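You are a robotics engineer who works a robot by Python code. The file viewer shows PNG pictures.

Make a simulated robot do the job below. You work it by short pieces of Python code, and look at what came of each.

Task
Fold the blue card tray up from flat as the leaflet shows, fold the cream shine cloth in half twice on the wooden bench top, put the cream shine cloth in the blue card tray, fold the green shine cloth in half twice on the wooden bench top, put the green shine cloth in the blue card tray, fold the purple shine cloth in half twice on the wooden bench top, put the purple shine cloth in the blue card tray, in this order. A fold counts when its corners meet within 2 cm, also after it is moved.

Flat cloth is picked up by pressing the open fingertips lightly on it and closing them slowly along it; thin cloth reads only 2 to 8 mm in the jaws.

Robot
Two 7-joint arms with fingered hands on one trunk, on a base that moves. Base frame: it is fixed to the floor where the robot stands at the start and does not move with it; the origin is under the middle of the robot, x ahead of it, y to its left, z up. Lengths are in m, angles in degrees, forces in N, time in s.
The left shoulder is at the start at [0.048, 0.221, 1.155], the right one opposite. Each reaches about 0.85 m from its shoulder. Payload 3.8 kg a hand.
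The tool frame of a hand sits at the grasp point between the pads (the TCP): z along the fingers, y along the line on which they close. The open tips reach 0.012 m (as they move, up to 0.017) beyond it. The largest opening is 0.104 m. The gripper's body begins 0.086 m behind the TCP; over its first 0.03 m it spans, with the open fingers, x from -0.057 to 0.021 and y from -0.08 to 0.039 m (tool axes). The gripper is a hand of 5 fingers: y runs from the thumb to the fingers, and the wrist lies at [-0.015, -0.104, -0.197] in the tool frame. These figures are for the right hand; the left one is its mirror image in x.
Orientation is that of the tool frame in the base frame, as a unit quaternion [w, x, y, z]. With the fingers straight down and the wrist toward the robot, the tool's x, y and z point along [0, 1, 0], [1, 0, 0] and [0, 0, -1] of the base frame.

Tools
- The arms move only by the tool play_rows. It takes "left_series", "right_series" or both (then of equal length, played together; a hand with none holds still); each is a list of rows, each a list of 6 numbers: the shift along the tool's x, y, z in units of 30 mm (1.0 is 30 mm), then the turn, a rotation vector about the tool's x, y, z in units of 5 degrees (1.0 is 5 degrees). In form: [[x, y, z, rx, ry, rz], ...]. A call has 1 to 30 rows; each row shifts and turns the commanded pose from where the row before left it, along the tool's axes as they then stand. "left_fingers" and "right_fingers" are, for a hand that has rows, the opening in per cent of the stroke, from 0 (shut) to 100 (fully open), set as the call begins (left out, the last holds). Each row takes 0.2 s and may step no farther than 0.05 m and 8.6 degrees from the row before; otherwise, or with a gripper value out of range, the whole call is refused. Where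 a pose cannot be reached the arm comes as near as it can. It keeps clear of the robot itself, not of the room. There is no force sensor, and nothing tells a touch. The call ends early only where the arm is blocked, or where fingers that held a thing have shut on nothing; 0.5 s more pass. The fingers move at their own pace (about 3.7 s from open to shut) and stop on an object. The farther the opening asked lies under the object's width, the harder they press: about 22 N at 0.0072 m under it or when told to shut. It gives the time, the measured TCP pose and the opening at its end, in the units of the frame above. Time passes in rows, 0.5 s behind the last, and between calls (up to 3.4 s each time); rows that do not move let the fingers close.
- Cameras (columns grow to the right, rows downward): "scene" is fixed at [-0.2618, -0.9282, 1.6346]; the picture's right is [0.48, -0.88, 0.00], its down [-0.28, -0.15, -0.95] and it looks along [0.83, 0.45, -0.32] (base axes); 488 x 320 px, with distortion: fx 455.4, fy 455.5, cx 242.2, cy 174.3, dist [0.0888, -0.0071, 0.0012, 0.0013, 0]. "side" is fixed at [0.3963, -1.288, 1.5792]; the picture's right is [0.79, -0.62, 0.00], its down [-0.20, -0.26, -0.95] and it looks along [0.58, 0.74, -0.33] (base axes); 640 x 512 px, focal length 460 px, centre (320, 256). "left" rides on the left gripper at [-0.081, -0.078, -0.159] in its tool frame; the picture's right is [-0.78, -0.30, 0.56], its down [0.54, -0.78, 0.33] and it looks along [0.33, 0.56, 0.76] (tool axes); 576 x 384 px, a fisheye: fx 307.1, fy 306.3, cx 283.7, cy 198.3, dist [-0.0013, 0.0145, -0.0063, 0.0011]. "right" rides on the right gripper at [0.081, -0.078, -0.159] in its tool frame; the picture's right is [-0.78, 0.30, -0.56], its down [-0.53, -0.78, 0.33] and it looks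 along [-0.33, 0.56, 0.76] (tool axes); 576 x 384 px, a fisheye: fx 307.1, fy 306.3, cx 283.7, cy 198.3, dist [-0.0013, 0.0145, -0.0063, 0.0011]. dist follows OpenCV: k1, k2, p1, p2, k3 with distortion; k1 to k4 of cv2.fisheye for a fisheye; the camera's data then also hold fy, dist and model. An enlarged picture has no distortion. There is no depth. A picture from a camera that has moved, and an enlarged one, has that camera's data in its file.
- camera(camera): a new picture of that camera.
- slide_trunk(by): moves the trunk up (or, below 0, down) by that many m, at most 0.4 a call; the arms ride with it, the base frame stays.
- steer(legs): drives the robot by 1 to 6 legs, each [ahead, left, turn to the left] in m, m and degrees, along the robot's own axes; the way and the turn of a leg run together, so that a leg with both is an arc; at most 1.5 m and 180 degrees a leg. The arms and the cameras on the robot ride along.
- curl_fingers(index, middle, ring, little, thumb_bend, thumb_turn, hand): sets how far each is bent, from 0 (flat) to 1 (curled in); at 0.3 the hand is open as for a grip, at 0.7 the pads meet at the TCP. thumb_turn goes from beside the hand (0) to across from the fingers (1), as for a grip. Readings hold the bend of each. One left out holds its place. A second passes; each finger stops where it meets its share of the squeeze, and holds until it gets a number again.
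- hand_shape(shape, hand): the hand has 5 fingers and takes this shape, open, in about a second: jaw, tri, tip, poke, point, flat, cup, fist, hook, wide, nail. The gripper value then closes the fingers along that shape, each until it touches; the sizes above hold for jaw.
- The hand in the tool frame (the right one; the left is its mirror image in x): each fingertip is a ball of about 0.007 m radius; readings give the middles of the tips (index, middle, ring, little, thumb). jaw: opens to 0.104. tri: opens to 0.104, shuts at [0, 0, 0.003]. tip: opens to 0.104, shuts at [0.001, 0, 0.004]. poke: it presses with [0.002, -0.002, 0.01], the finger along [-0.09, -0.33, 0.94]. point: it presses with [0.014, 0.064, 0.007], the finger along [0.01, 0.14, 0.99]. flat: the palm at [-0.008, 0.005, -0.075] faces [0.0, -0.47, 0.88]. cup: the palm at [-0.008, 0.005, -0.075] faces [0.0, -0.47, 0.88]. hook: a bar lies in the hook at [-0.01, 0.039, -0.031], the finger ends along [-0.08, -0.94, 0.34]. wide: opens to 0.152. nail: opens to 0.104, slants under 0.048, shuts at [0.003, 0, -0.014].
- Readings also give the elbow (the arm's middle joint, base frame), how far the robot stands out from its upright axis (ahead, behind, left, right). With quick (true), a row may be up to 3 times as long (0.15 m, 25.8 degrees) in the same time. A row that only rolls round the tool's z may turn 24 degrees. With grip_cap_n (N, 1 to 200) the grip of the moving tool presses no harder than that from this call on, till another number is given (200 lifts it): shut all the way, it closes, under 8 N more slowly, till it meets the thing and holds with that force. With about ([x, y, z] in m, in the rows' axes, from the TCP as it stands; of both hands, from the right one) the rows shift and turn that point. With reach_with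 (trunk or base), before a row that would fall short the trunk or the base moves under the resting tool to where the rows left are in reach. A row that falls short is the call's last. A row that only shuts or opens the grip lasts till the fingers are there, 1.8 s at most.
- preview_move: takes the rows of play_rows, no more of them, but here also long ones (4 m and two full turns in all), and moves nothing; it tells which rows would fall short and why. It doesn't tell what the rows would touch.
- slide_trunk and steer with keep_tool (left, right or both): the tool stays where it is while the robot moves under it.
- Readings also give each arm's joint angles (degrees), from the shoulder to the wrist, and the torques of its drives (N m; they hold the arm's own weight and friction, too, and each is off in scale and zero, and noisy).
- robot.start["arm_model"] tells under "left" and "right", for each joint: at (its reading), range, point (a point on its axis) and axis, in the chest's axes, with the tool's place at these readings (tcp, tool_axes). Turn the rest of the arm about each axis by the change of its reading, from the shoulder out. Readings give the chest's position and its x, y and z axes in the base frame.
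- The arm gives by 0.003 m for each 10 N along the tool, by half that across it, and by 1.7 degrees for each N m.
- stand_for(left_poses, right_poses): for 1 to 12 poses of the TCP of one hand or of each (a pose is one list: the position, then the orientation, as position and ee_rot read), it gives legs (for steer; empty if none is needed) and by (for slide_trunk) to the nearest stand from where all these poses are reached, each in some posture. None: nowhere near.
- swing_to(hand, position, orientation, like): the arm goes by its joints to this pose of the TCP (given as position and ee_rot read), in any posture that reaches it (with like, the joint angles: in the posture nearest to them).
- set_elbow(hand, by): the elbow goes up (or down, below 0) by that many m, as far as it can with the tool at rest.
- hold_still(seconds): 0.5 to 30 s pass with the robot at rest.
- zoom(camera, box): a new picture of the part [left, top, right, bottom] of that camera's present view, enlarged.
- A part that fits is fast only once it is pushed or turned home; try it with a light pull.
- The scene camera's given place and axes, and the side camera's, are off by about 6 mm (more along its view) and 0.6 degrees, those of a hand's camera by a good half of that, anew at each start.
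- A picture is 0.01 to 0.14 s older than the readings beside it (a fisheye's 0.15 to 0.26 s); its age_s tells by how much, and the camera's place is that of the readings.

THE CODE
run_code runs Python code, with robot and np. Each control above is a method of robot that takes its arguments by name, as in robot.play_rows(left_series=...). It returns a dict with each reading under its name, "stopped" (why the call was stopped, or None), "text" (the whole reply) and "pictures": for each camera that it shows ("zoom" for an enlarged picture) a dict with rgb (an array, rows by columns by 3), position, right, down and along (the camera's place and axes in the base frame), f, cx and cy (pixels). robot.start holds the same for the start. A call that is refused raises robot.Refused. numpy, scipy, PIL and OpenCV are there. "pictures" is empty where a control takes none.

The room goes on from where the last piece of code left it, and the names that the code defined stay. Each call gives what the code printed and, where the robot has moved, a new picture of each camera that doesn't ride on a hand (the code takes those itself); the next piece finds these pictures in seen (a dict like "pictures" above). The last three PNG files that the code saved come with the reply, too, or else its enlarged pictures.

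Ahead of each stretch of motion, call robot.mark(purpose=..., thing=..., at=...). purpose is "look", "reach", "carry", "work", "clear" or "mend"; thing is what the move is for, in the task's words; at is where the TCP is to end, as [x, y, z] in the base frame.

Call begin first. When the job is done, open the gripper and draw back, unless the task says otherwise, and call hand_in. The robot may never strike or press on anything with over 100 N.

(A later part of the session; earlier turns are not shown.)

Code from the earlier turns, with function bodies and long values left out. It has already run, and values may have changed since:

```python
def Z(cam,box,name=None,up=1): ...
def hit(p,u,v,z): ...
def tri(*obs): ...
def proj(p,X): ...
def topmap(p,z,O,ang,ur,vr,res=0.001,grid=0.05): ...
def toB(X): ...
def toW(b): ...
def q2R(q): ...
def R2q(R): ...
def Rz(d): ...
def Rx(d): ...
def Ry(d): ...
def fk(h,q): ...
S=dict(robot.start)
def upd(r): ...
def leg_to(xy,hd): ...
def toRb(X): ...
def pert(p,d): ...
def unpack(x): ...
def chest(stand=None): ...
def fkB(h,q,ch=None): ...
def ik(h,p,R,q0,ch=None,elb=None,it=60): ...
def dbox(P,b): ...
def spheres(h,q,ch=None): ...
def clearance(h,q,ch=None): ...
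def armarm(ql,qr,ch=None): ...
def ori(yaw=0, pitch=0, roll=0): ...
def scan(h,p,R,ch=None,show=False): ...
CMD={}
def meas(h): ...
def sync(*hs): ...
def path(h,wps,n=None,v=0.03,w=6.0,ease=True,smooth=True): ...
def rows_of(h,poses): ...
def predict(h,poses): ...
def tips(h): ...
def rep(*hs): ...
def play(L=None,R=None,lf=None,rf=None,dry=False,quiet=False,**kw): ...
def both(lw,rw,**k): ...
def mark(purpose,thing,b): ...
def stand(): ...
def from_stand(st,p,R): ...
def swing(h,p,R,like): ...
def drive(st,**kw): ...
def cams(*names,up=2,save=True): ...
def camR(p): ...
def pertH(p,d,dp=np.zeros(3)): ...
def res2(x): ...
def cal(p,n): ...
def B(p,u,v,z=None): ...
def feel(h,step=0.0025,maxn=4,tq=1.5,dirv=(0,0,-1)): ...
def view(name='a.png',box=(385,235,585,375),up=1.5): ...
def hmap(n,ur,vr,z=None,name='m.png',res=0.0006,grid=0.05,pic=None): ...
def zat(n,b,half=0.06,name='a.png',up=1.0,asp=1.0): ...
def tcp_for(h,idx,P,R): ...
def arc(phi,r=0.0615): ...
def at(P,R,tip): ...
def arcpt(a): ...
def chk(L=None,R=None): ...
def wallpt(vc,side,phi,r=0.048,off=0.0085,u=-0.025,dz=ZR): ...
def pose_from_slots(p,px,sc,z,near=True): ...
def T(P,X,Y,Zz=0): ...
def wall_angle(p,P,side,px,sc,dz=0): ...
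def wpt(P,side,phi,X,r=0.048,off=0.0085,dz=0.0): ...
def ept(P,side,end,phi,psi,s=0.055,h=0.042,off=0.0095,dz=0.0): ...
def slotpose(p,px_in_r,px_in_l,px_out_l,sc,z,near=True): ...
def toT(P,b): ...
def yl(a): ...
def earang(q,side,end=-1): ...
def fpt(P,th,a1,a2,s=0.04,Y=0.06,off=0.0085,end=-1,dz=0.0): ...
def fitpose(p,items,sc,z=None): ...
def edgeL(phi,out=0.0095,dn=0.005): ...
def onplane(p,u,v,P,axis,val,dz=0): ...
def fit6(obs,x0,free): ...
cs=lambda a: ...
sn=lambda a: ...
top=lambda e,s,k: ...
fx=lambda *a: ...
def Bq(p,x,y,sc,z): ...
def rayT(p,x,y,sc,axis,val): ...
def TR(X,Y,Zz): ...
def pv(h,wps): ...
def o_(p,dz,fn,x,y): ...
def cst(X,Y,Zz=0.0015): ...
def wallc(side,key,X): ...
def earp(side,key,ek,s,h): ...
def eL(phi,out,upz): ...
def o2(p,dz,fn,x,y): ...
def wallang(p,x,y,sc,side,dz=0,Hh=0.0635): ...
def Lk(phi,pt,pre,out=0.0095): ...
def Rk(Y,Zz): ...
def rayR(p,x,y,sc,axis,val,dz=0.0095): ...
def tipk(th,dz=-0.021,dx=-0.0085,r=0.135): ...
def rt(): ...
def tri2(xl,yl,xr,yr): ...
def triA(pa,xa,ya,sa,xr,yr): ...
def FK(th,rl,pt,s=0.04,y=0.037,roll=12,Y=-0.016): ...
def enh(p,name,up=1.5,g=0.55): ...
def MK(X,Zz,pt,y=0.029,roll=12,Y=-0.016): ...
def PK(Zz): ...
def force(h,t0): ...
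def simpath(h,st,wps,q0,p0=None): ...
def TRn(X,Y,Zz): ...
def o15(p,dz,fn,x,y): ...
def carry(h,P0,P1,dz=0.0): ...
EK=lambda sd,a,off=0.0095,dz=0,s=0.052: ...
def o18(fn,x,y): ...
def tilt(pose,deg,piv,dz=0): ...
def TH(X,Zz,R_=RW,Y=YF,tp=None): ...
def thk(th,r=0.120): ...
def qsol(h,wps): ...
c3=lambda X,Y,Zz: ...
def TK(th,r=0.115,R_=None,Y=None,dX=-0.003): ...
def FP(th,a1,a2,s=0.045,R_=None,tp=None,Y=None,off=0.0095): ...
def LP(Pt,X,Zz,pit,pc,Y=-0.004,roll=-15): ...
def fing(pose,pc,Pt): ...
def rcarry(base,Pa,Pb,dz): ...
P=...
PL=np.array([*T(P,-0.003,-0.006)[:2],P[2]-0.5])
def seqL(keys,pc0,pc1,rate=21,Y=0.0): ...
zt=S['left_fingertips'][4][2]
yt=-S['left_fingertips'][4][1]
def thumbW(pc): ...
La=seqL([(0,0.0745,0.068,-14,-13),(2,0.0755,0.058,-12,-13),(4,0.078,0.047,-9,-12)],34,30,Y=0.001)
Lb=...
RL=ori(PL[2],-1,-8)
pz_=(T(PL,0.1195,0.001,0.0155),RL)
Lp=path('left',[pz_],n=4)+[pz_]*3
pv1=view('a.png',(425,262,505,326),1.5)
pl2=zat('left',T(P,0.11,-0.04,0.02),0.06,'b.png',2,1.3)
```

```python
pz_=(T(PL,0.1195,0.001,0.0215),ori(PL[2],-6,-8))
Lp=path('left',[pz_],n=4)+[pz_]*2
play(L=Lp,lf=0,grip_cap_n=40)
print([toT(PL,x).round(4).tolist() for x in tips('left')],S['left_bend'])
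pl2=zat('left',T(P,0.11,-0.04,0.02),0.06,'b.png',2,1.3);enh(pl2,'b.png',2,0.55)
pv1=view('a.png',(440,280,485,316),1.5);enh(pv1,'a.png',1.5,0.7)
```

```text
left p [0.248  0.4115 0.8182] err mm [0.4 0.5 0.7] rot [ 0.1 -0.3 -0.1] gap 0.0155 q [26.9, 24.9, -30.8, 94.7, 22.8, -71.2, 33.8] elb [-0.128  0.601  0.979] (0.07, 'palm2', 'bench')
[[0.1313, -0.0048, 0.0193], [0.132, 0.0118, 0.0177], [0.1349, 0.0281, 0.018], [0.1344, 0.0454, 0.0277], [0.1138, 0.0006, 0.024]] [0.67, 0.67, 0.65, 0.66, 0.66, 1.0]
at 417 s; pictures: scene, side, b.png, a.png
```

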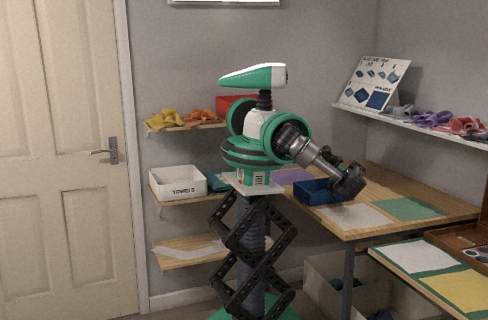

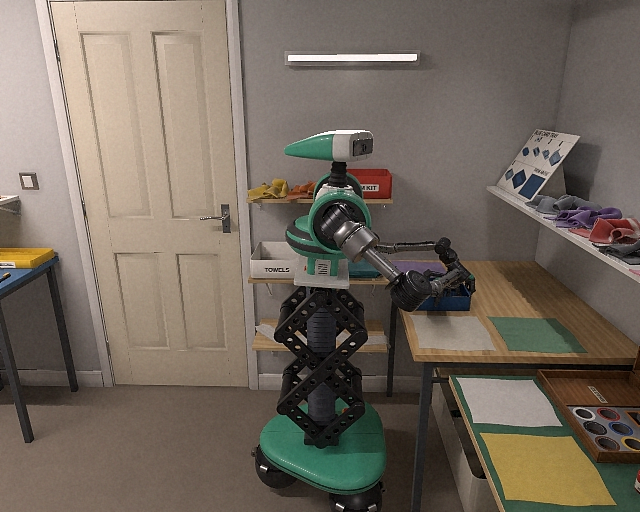

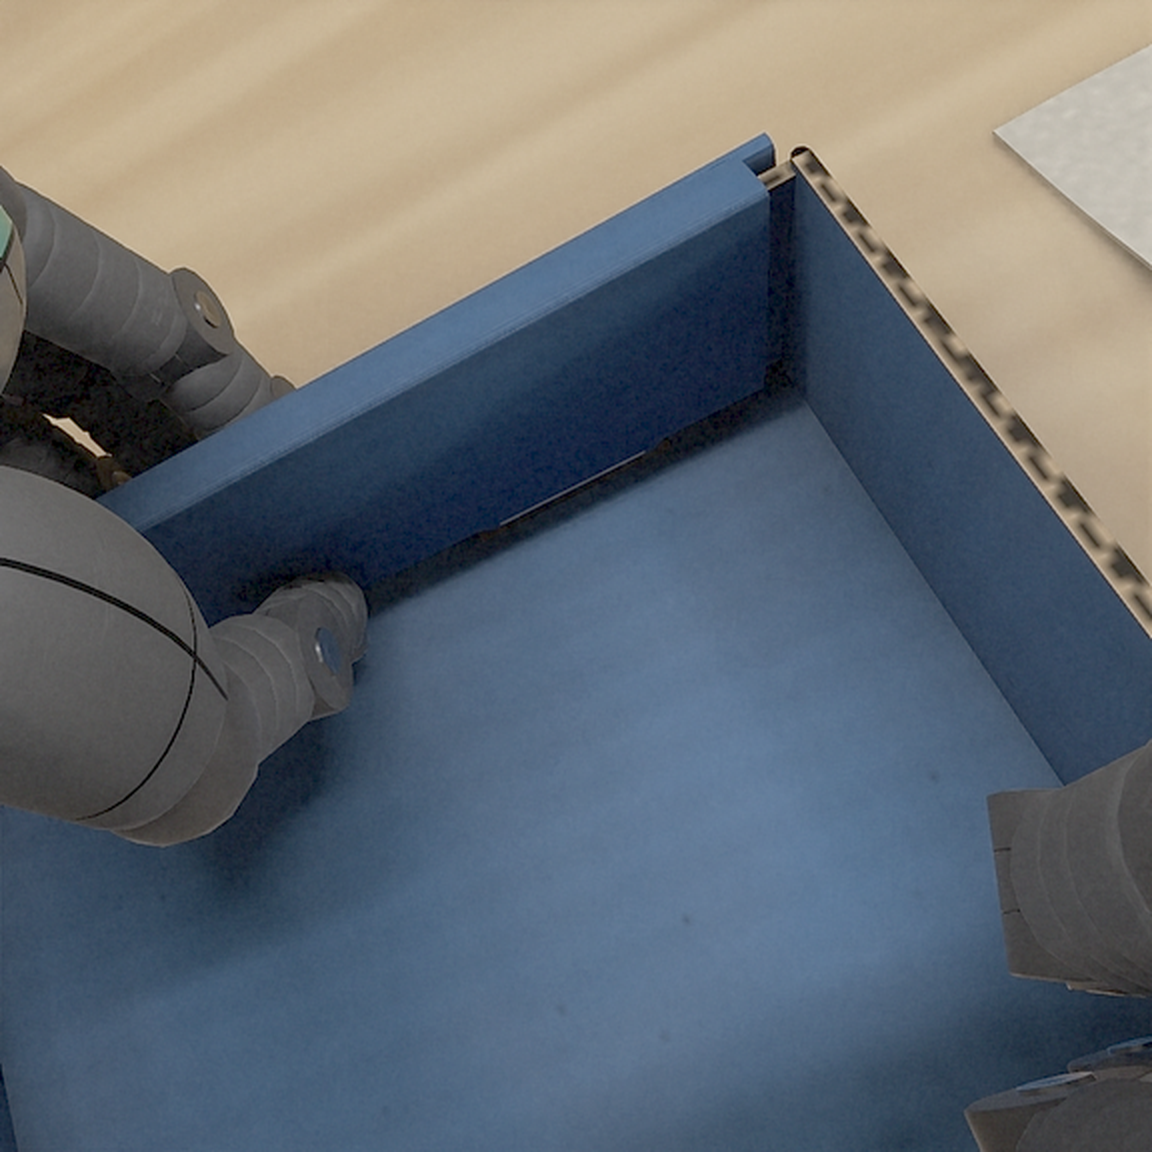

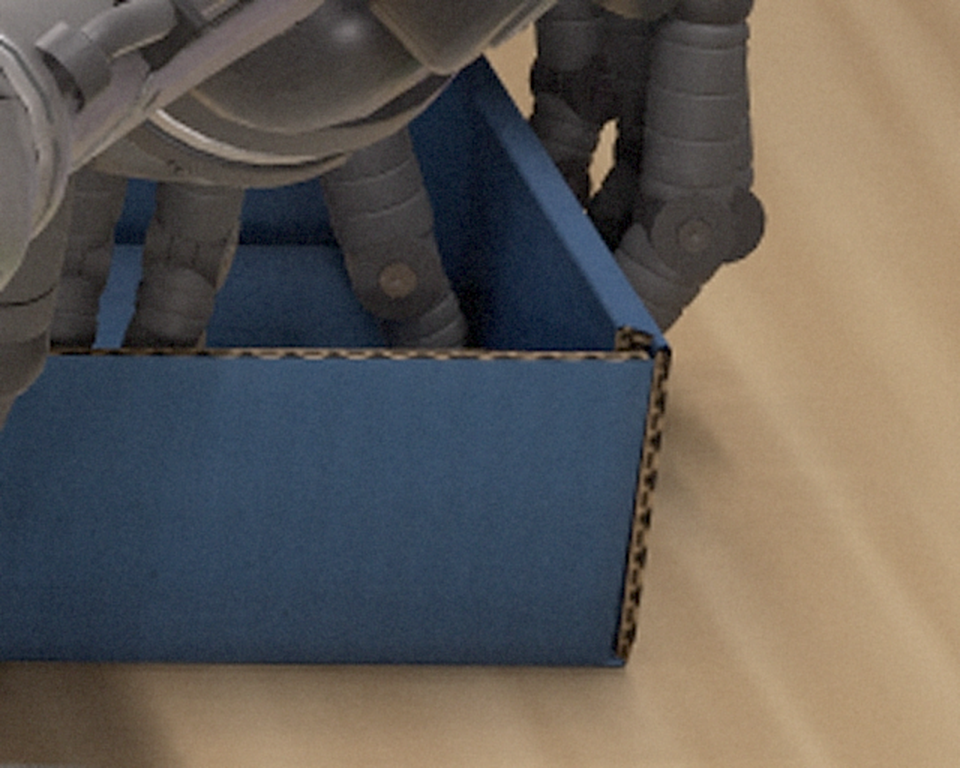

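```python
t0=np.array(S['left_joint torques'])
pz_=(T(PL,0.1205,0.001,0.0135),ori(PL[2],0,-10))
Lp=path('left',[pz_],n=5)+[pz_]
chk(L=Lp)
play(L=Lp)
print([toT(PL,x).round(4).tolist() for x in tips('left')],S['left_bend'],force('left',t0))
pl2=zat('left',T(P,0.11,-0.04,0.02),0.06,'b.png',2,1.3);enh(pl2,'b.png',2,0.5)
pv1=view('a.png',(440,280,485,316),1.5);enh(pv1,'a.png',1.5,0.7)
```

```text
chk left err 0.0 (0.061, 'palm2', 'bench') [ 22.  26. -30.  97.  20. -63.  35.] [-0.149  0.607  0.972]
 armarm (0.009, 'cam', 'palm2')
left p [0.2481 0.4117 0.8145] err mm [-0.5  0.7  5. ] rot [ 0.2 -0.3 -0.2] gap 0.0116 q [22.4, 26.4, -29.7, 97.6, 20.1, -63.6, 35.2] elb [-0.148  0.608  0.973] (0.066, 'palm2', 'bench')
[[0.1313, -0.0034, 0.0162], [0.1321, 0.0122, 0.0138], [0.1325, 0.0285, 0.0148], [0.1339, 0.0458, 0.024], [0.1134, 0.0028, 0.0172]] [0.68, 0.67, 0.66, 0.66, 0.67, 1.0] (array([-2.4,  0.8, -4.7]), array([-4.14,  0.94, -1.25, -1.63, -0.17,  0.07,  0.04]))
at 418 s; pictures: scene, side, b.png, a.png
```

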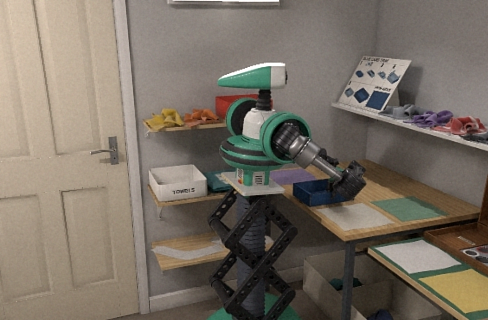

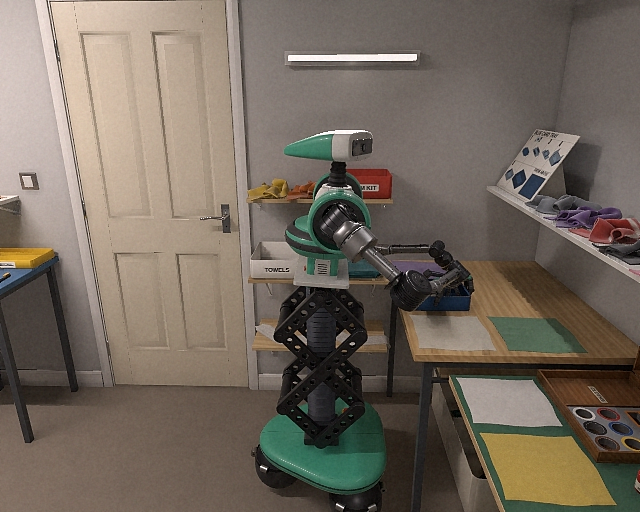

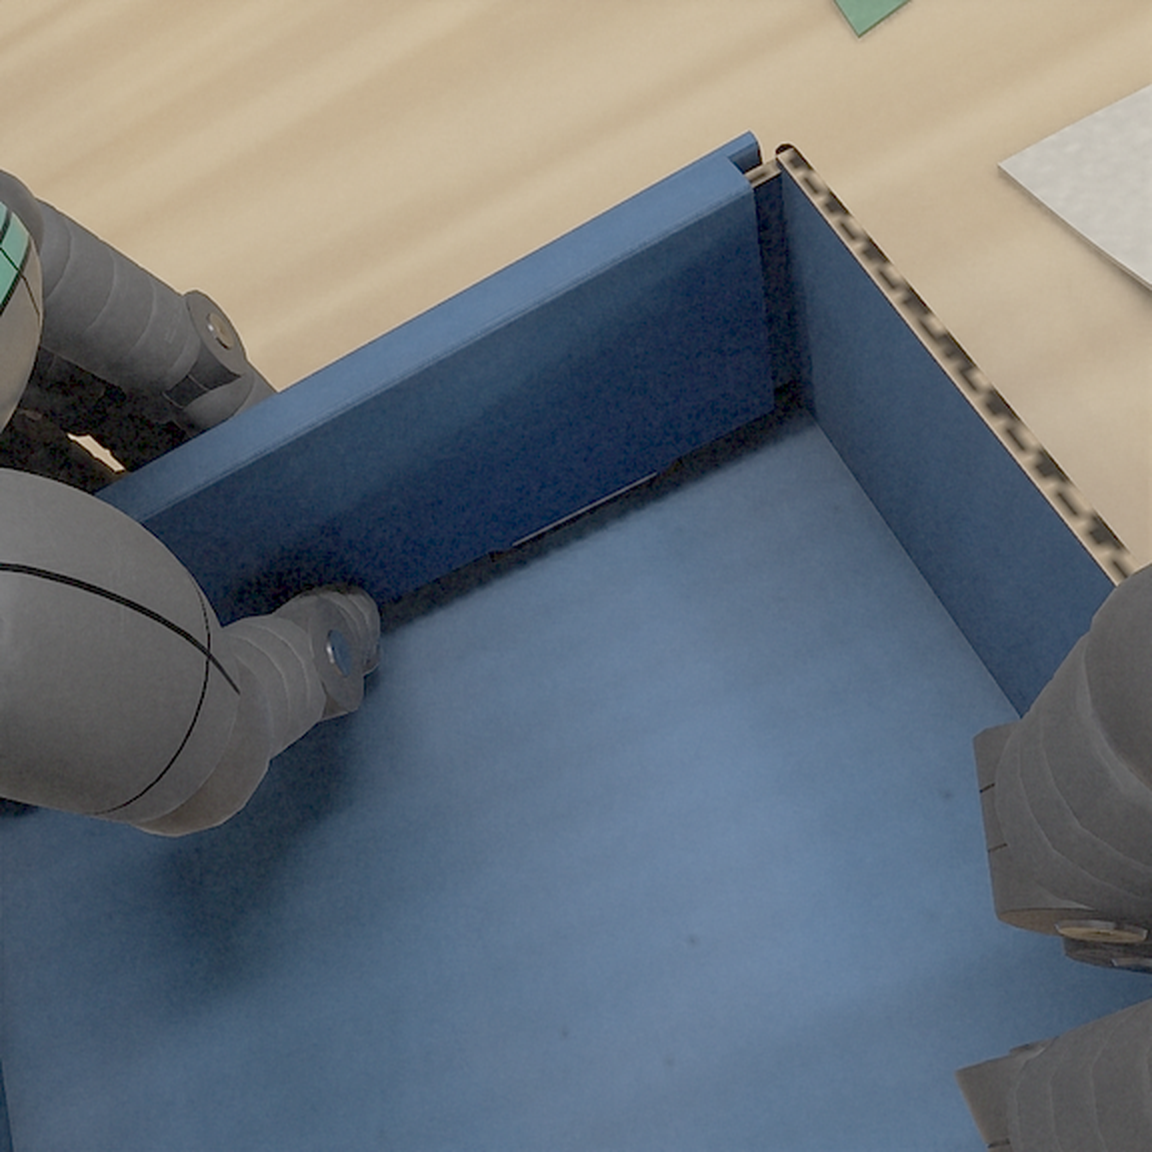

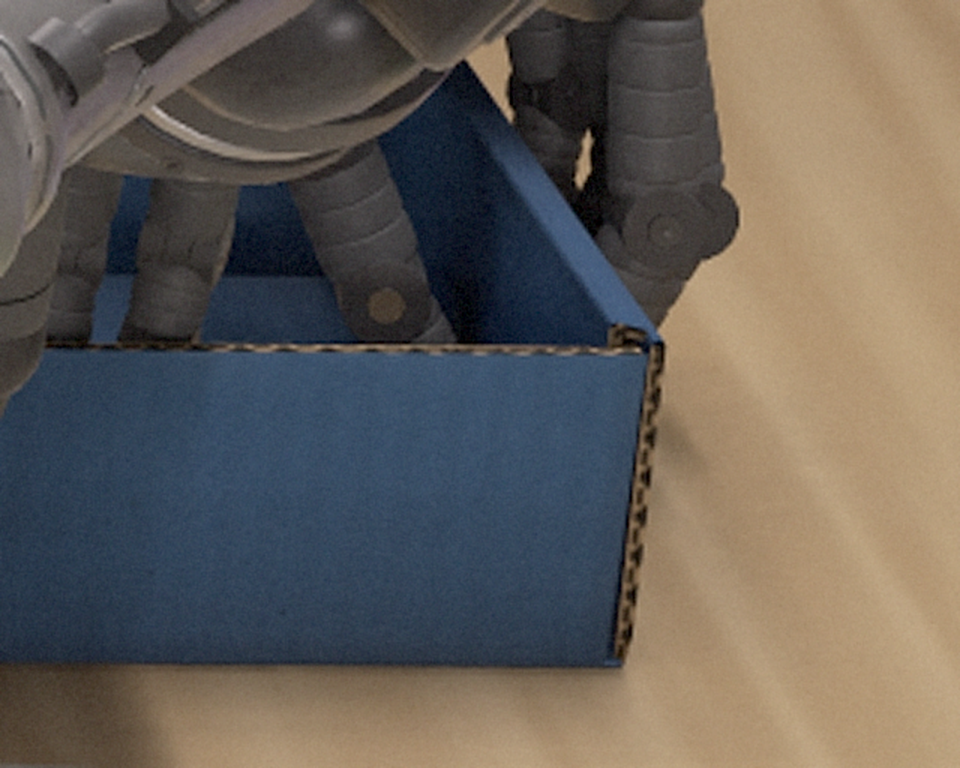

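```python
pl2=zat('left',T(PL,0.117,-0.055,0.003),0.028,'b.png',2,1.3);enh(pl2,'b.png',2,0.42)
pr2=zat('right',TR(-0.115,0.0,0.02),0.07,'a.png',2,1.0);enh(pr2,'a.png',2,0.45)
pv2=view('c.png',(460,287,476,300),1.0);enh(pv2,'c.png',1.0,0.6)
```

```text
at 418 s; pictures: b.png, a.png, c.png
```

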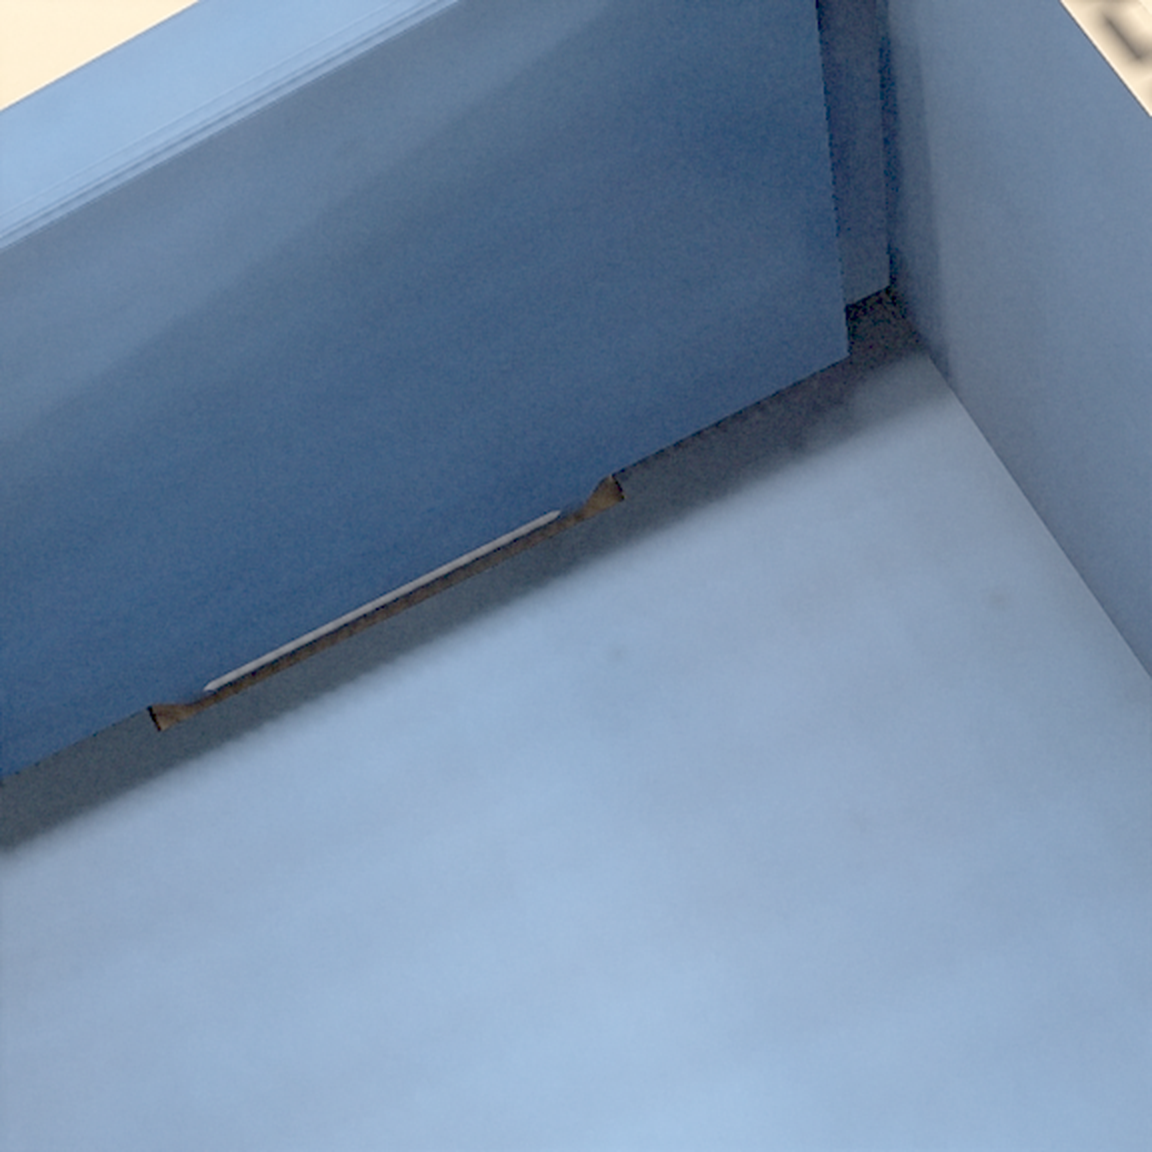

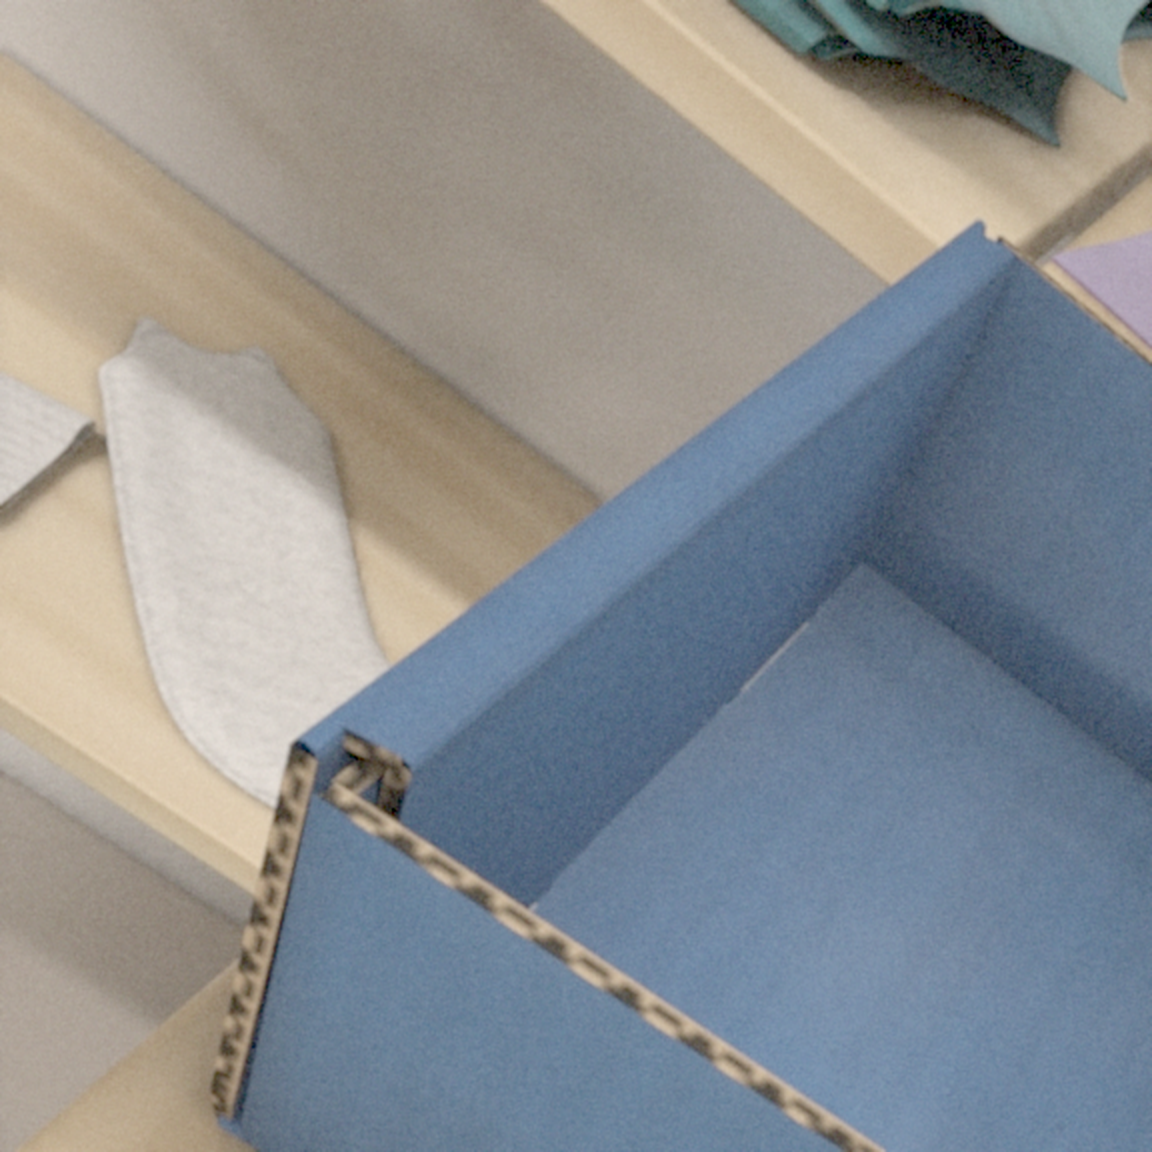

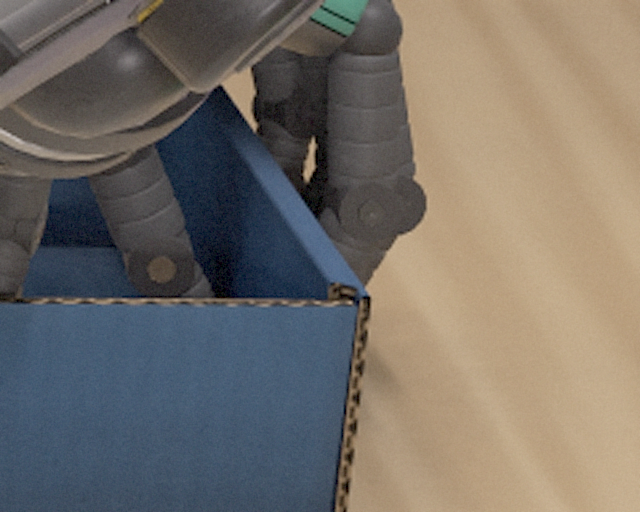

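```python
p1=(T(PL,0.1205,0.001,0.018),ori(PL[2],0,-10))
p2=(T(PL,0.1205,0.001,0.045),ori(PL[2],0,-10))
Lp=[p1]*4;keep=CMD['left'];CMD['left']=p1;Lp+=path('left',[p2],n=3);CMD['left']=keep
mark('clear','blue card tray',p2[0])
r=play(L=Lp,lf=30)
print([k for k in S])
pl2=zat('left',T(PL,0.117,-0.055,0.003),0.028,'b.png',1.5,1.3);enh(pl2,'b.png',1.5,0.42)
pl3=zat('left',T(PL,0.117,0.0,0.01),0.08,'a.png',2,1.3);enh(pl3,'a.png',2,0.45)
pv2=view('c.png',(460,287,476,300),1.0);enh(pv2,'c.png',1.0,0.6)
```

```text
left p [0.248  0.4113 0.8419] err mm [-0.6  0.3  0.9] rot [ 0.   0.  -0.1] gap 0.0455 q [23.7, 27.0, -28.8, 101.0, 21.4, -68.1, 35.5] elb [-0.143  0.611  0.977] (0.07, 'elb', 'shirts')
['stopped', 'text', 'time', 'left_position', 'left_ee_rot', 'left_finger_gap', 'left_shape', 'left_bend', 'left_fingertips', 'left_joint angles', 'left_joint torques', 'left_elbow', 'right_position', 'right_ee_rot', 'right_finger_gap', 'right_shape', 'right_bend', 'right_fingertips', 'right_joint angles', 'right_joint torques', 'right_elbow', 'trunk travel left (down, up)', 'robot x, y, heading', 'stands out', 'chest position', 'chest axes', 'pictures', 'arm_model', "left joints allow a turn about the tool's z of", "right joints allow a turn about the tool's z of", 'stopped in row 12 (right hand)']
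at 420 s; pictures: scene, side, b.png, a.png, c.png
```

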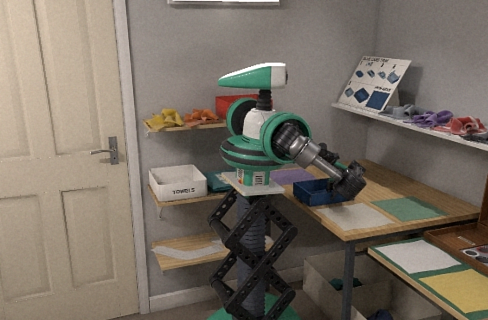

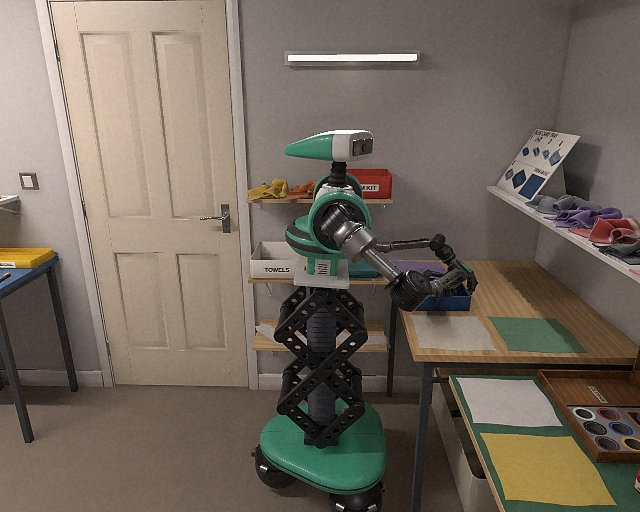

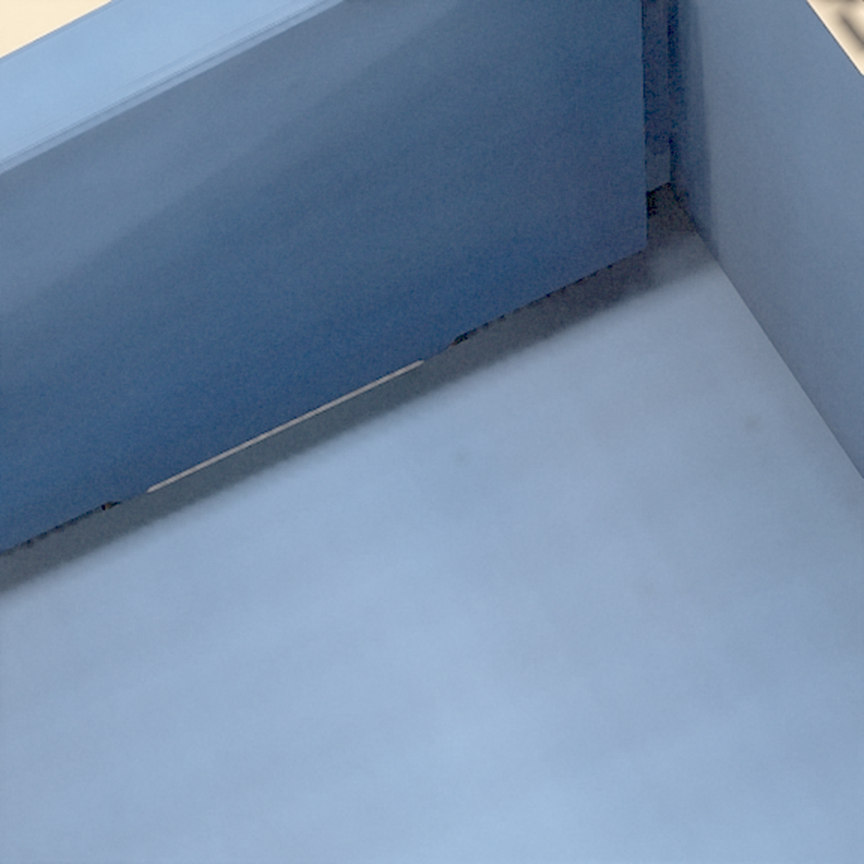

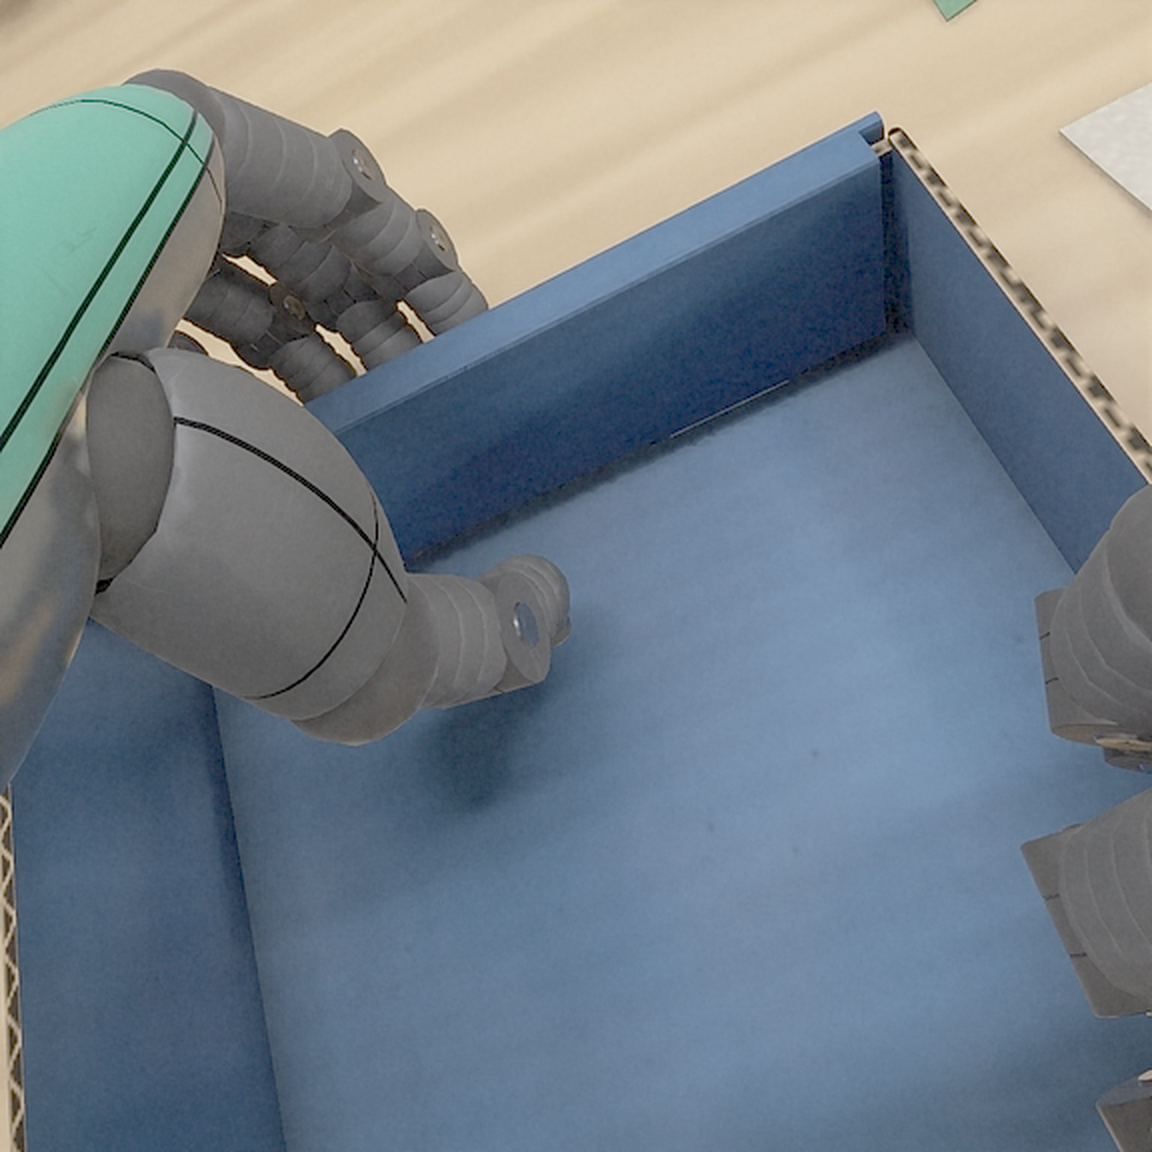

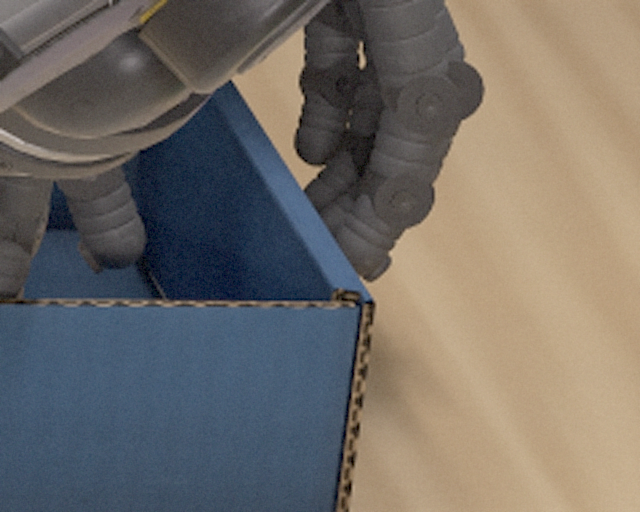

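```python
RT=ori(PL[2],0,-8)
a=(T(PL,0.119,-0.006,0.088),RT);b=(T(PL,0.1125,-0.010,0.088),RT);c=(T(PL,0.1125,-0.010,0.078),RT);d=(T(PL,0.1125,-0.010,0.064),RT)
Lp=path('left',[a,b],n=6)+[b]*2
mark('work','blue card tray: far wall top',d[0])
play(L=Lp,lf=0,grip_cap_n=22)
t0=np.array(S['left_joint torques'])
print([toT(PL,x).round(4).tolist() for x in tips('left')])
play(L=path('left',[c,d],n=6))
print([toT(PL,x).round(4).tolist() for x in tips('left')],force('left',t0))
pl2=zat('left',T(PL,0.117,-0.055,0.003),0.028,'b.png',1.5,1.3);enh(pl2,'b.png',1.5,0.42)
pl3=zat('left',T(PL,0.117,0.0,0.03),0.08,'a.png',1.5,1.3);enh(pl3,'a.png',1.5,0.45)
pv2=view('c.png',(460,287,476,300),1.0);enh(pv2,'c.png',1.0,0.6)
```

```text
left p [0.2393 0.3999 0.8846] err mm [-1.3 -0.1  0.6] rot [-0.3 -0.1 -0.2] gap 0.0017 q [26.7, 27.3, -29.9, 106.9, 20.8, -76.3, 38.0] elb [-0.131  0.613  0.983] (0.075, 'elb', 'shirts')
[[0.1184, -0.0169, 0.0852], [0.1184, 0.0003, 0.0834], [0.1148, 0.0166, 0.0846], [0.1174, 0.0335, 0.0953], [0.1025, -0.0111, 0.0859]]
left p [0.2404 0.3992 0.8686] err mm [-0.3 -0.8  8.6] rot [-0.2 -0.9 -0.1] gap 0.0 q [25.3, 27.0, -30.4, 105.4, 19.4, -73.1, 38.0] elb [-0.136  0.611  0.98 ] (0.073, 'elb', 'shirts')
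[[0.1149, -0.0166, 0.0693], [0.1127, 0.0004, 0.0692], [0.1142, 0.0164, 0.0698], [0.1174, 0.0325, 0.0798], [0.1046, -0.0102, 0.0693]] (array([  1. ,   0.8, -12.7]), array([-6.27,  1.64, -2.56, -4.71, -0.05, -1.13, -0.05]))
at 424 s; pictures: scene, side, b.png, a.png, c.png
```

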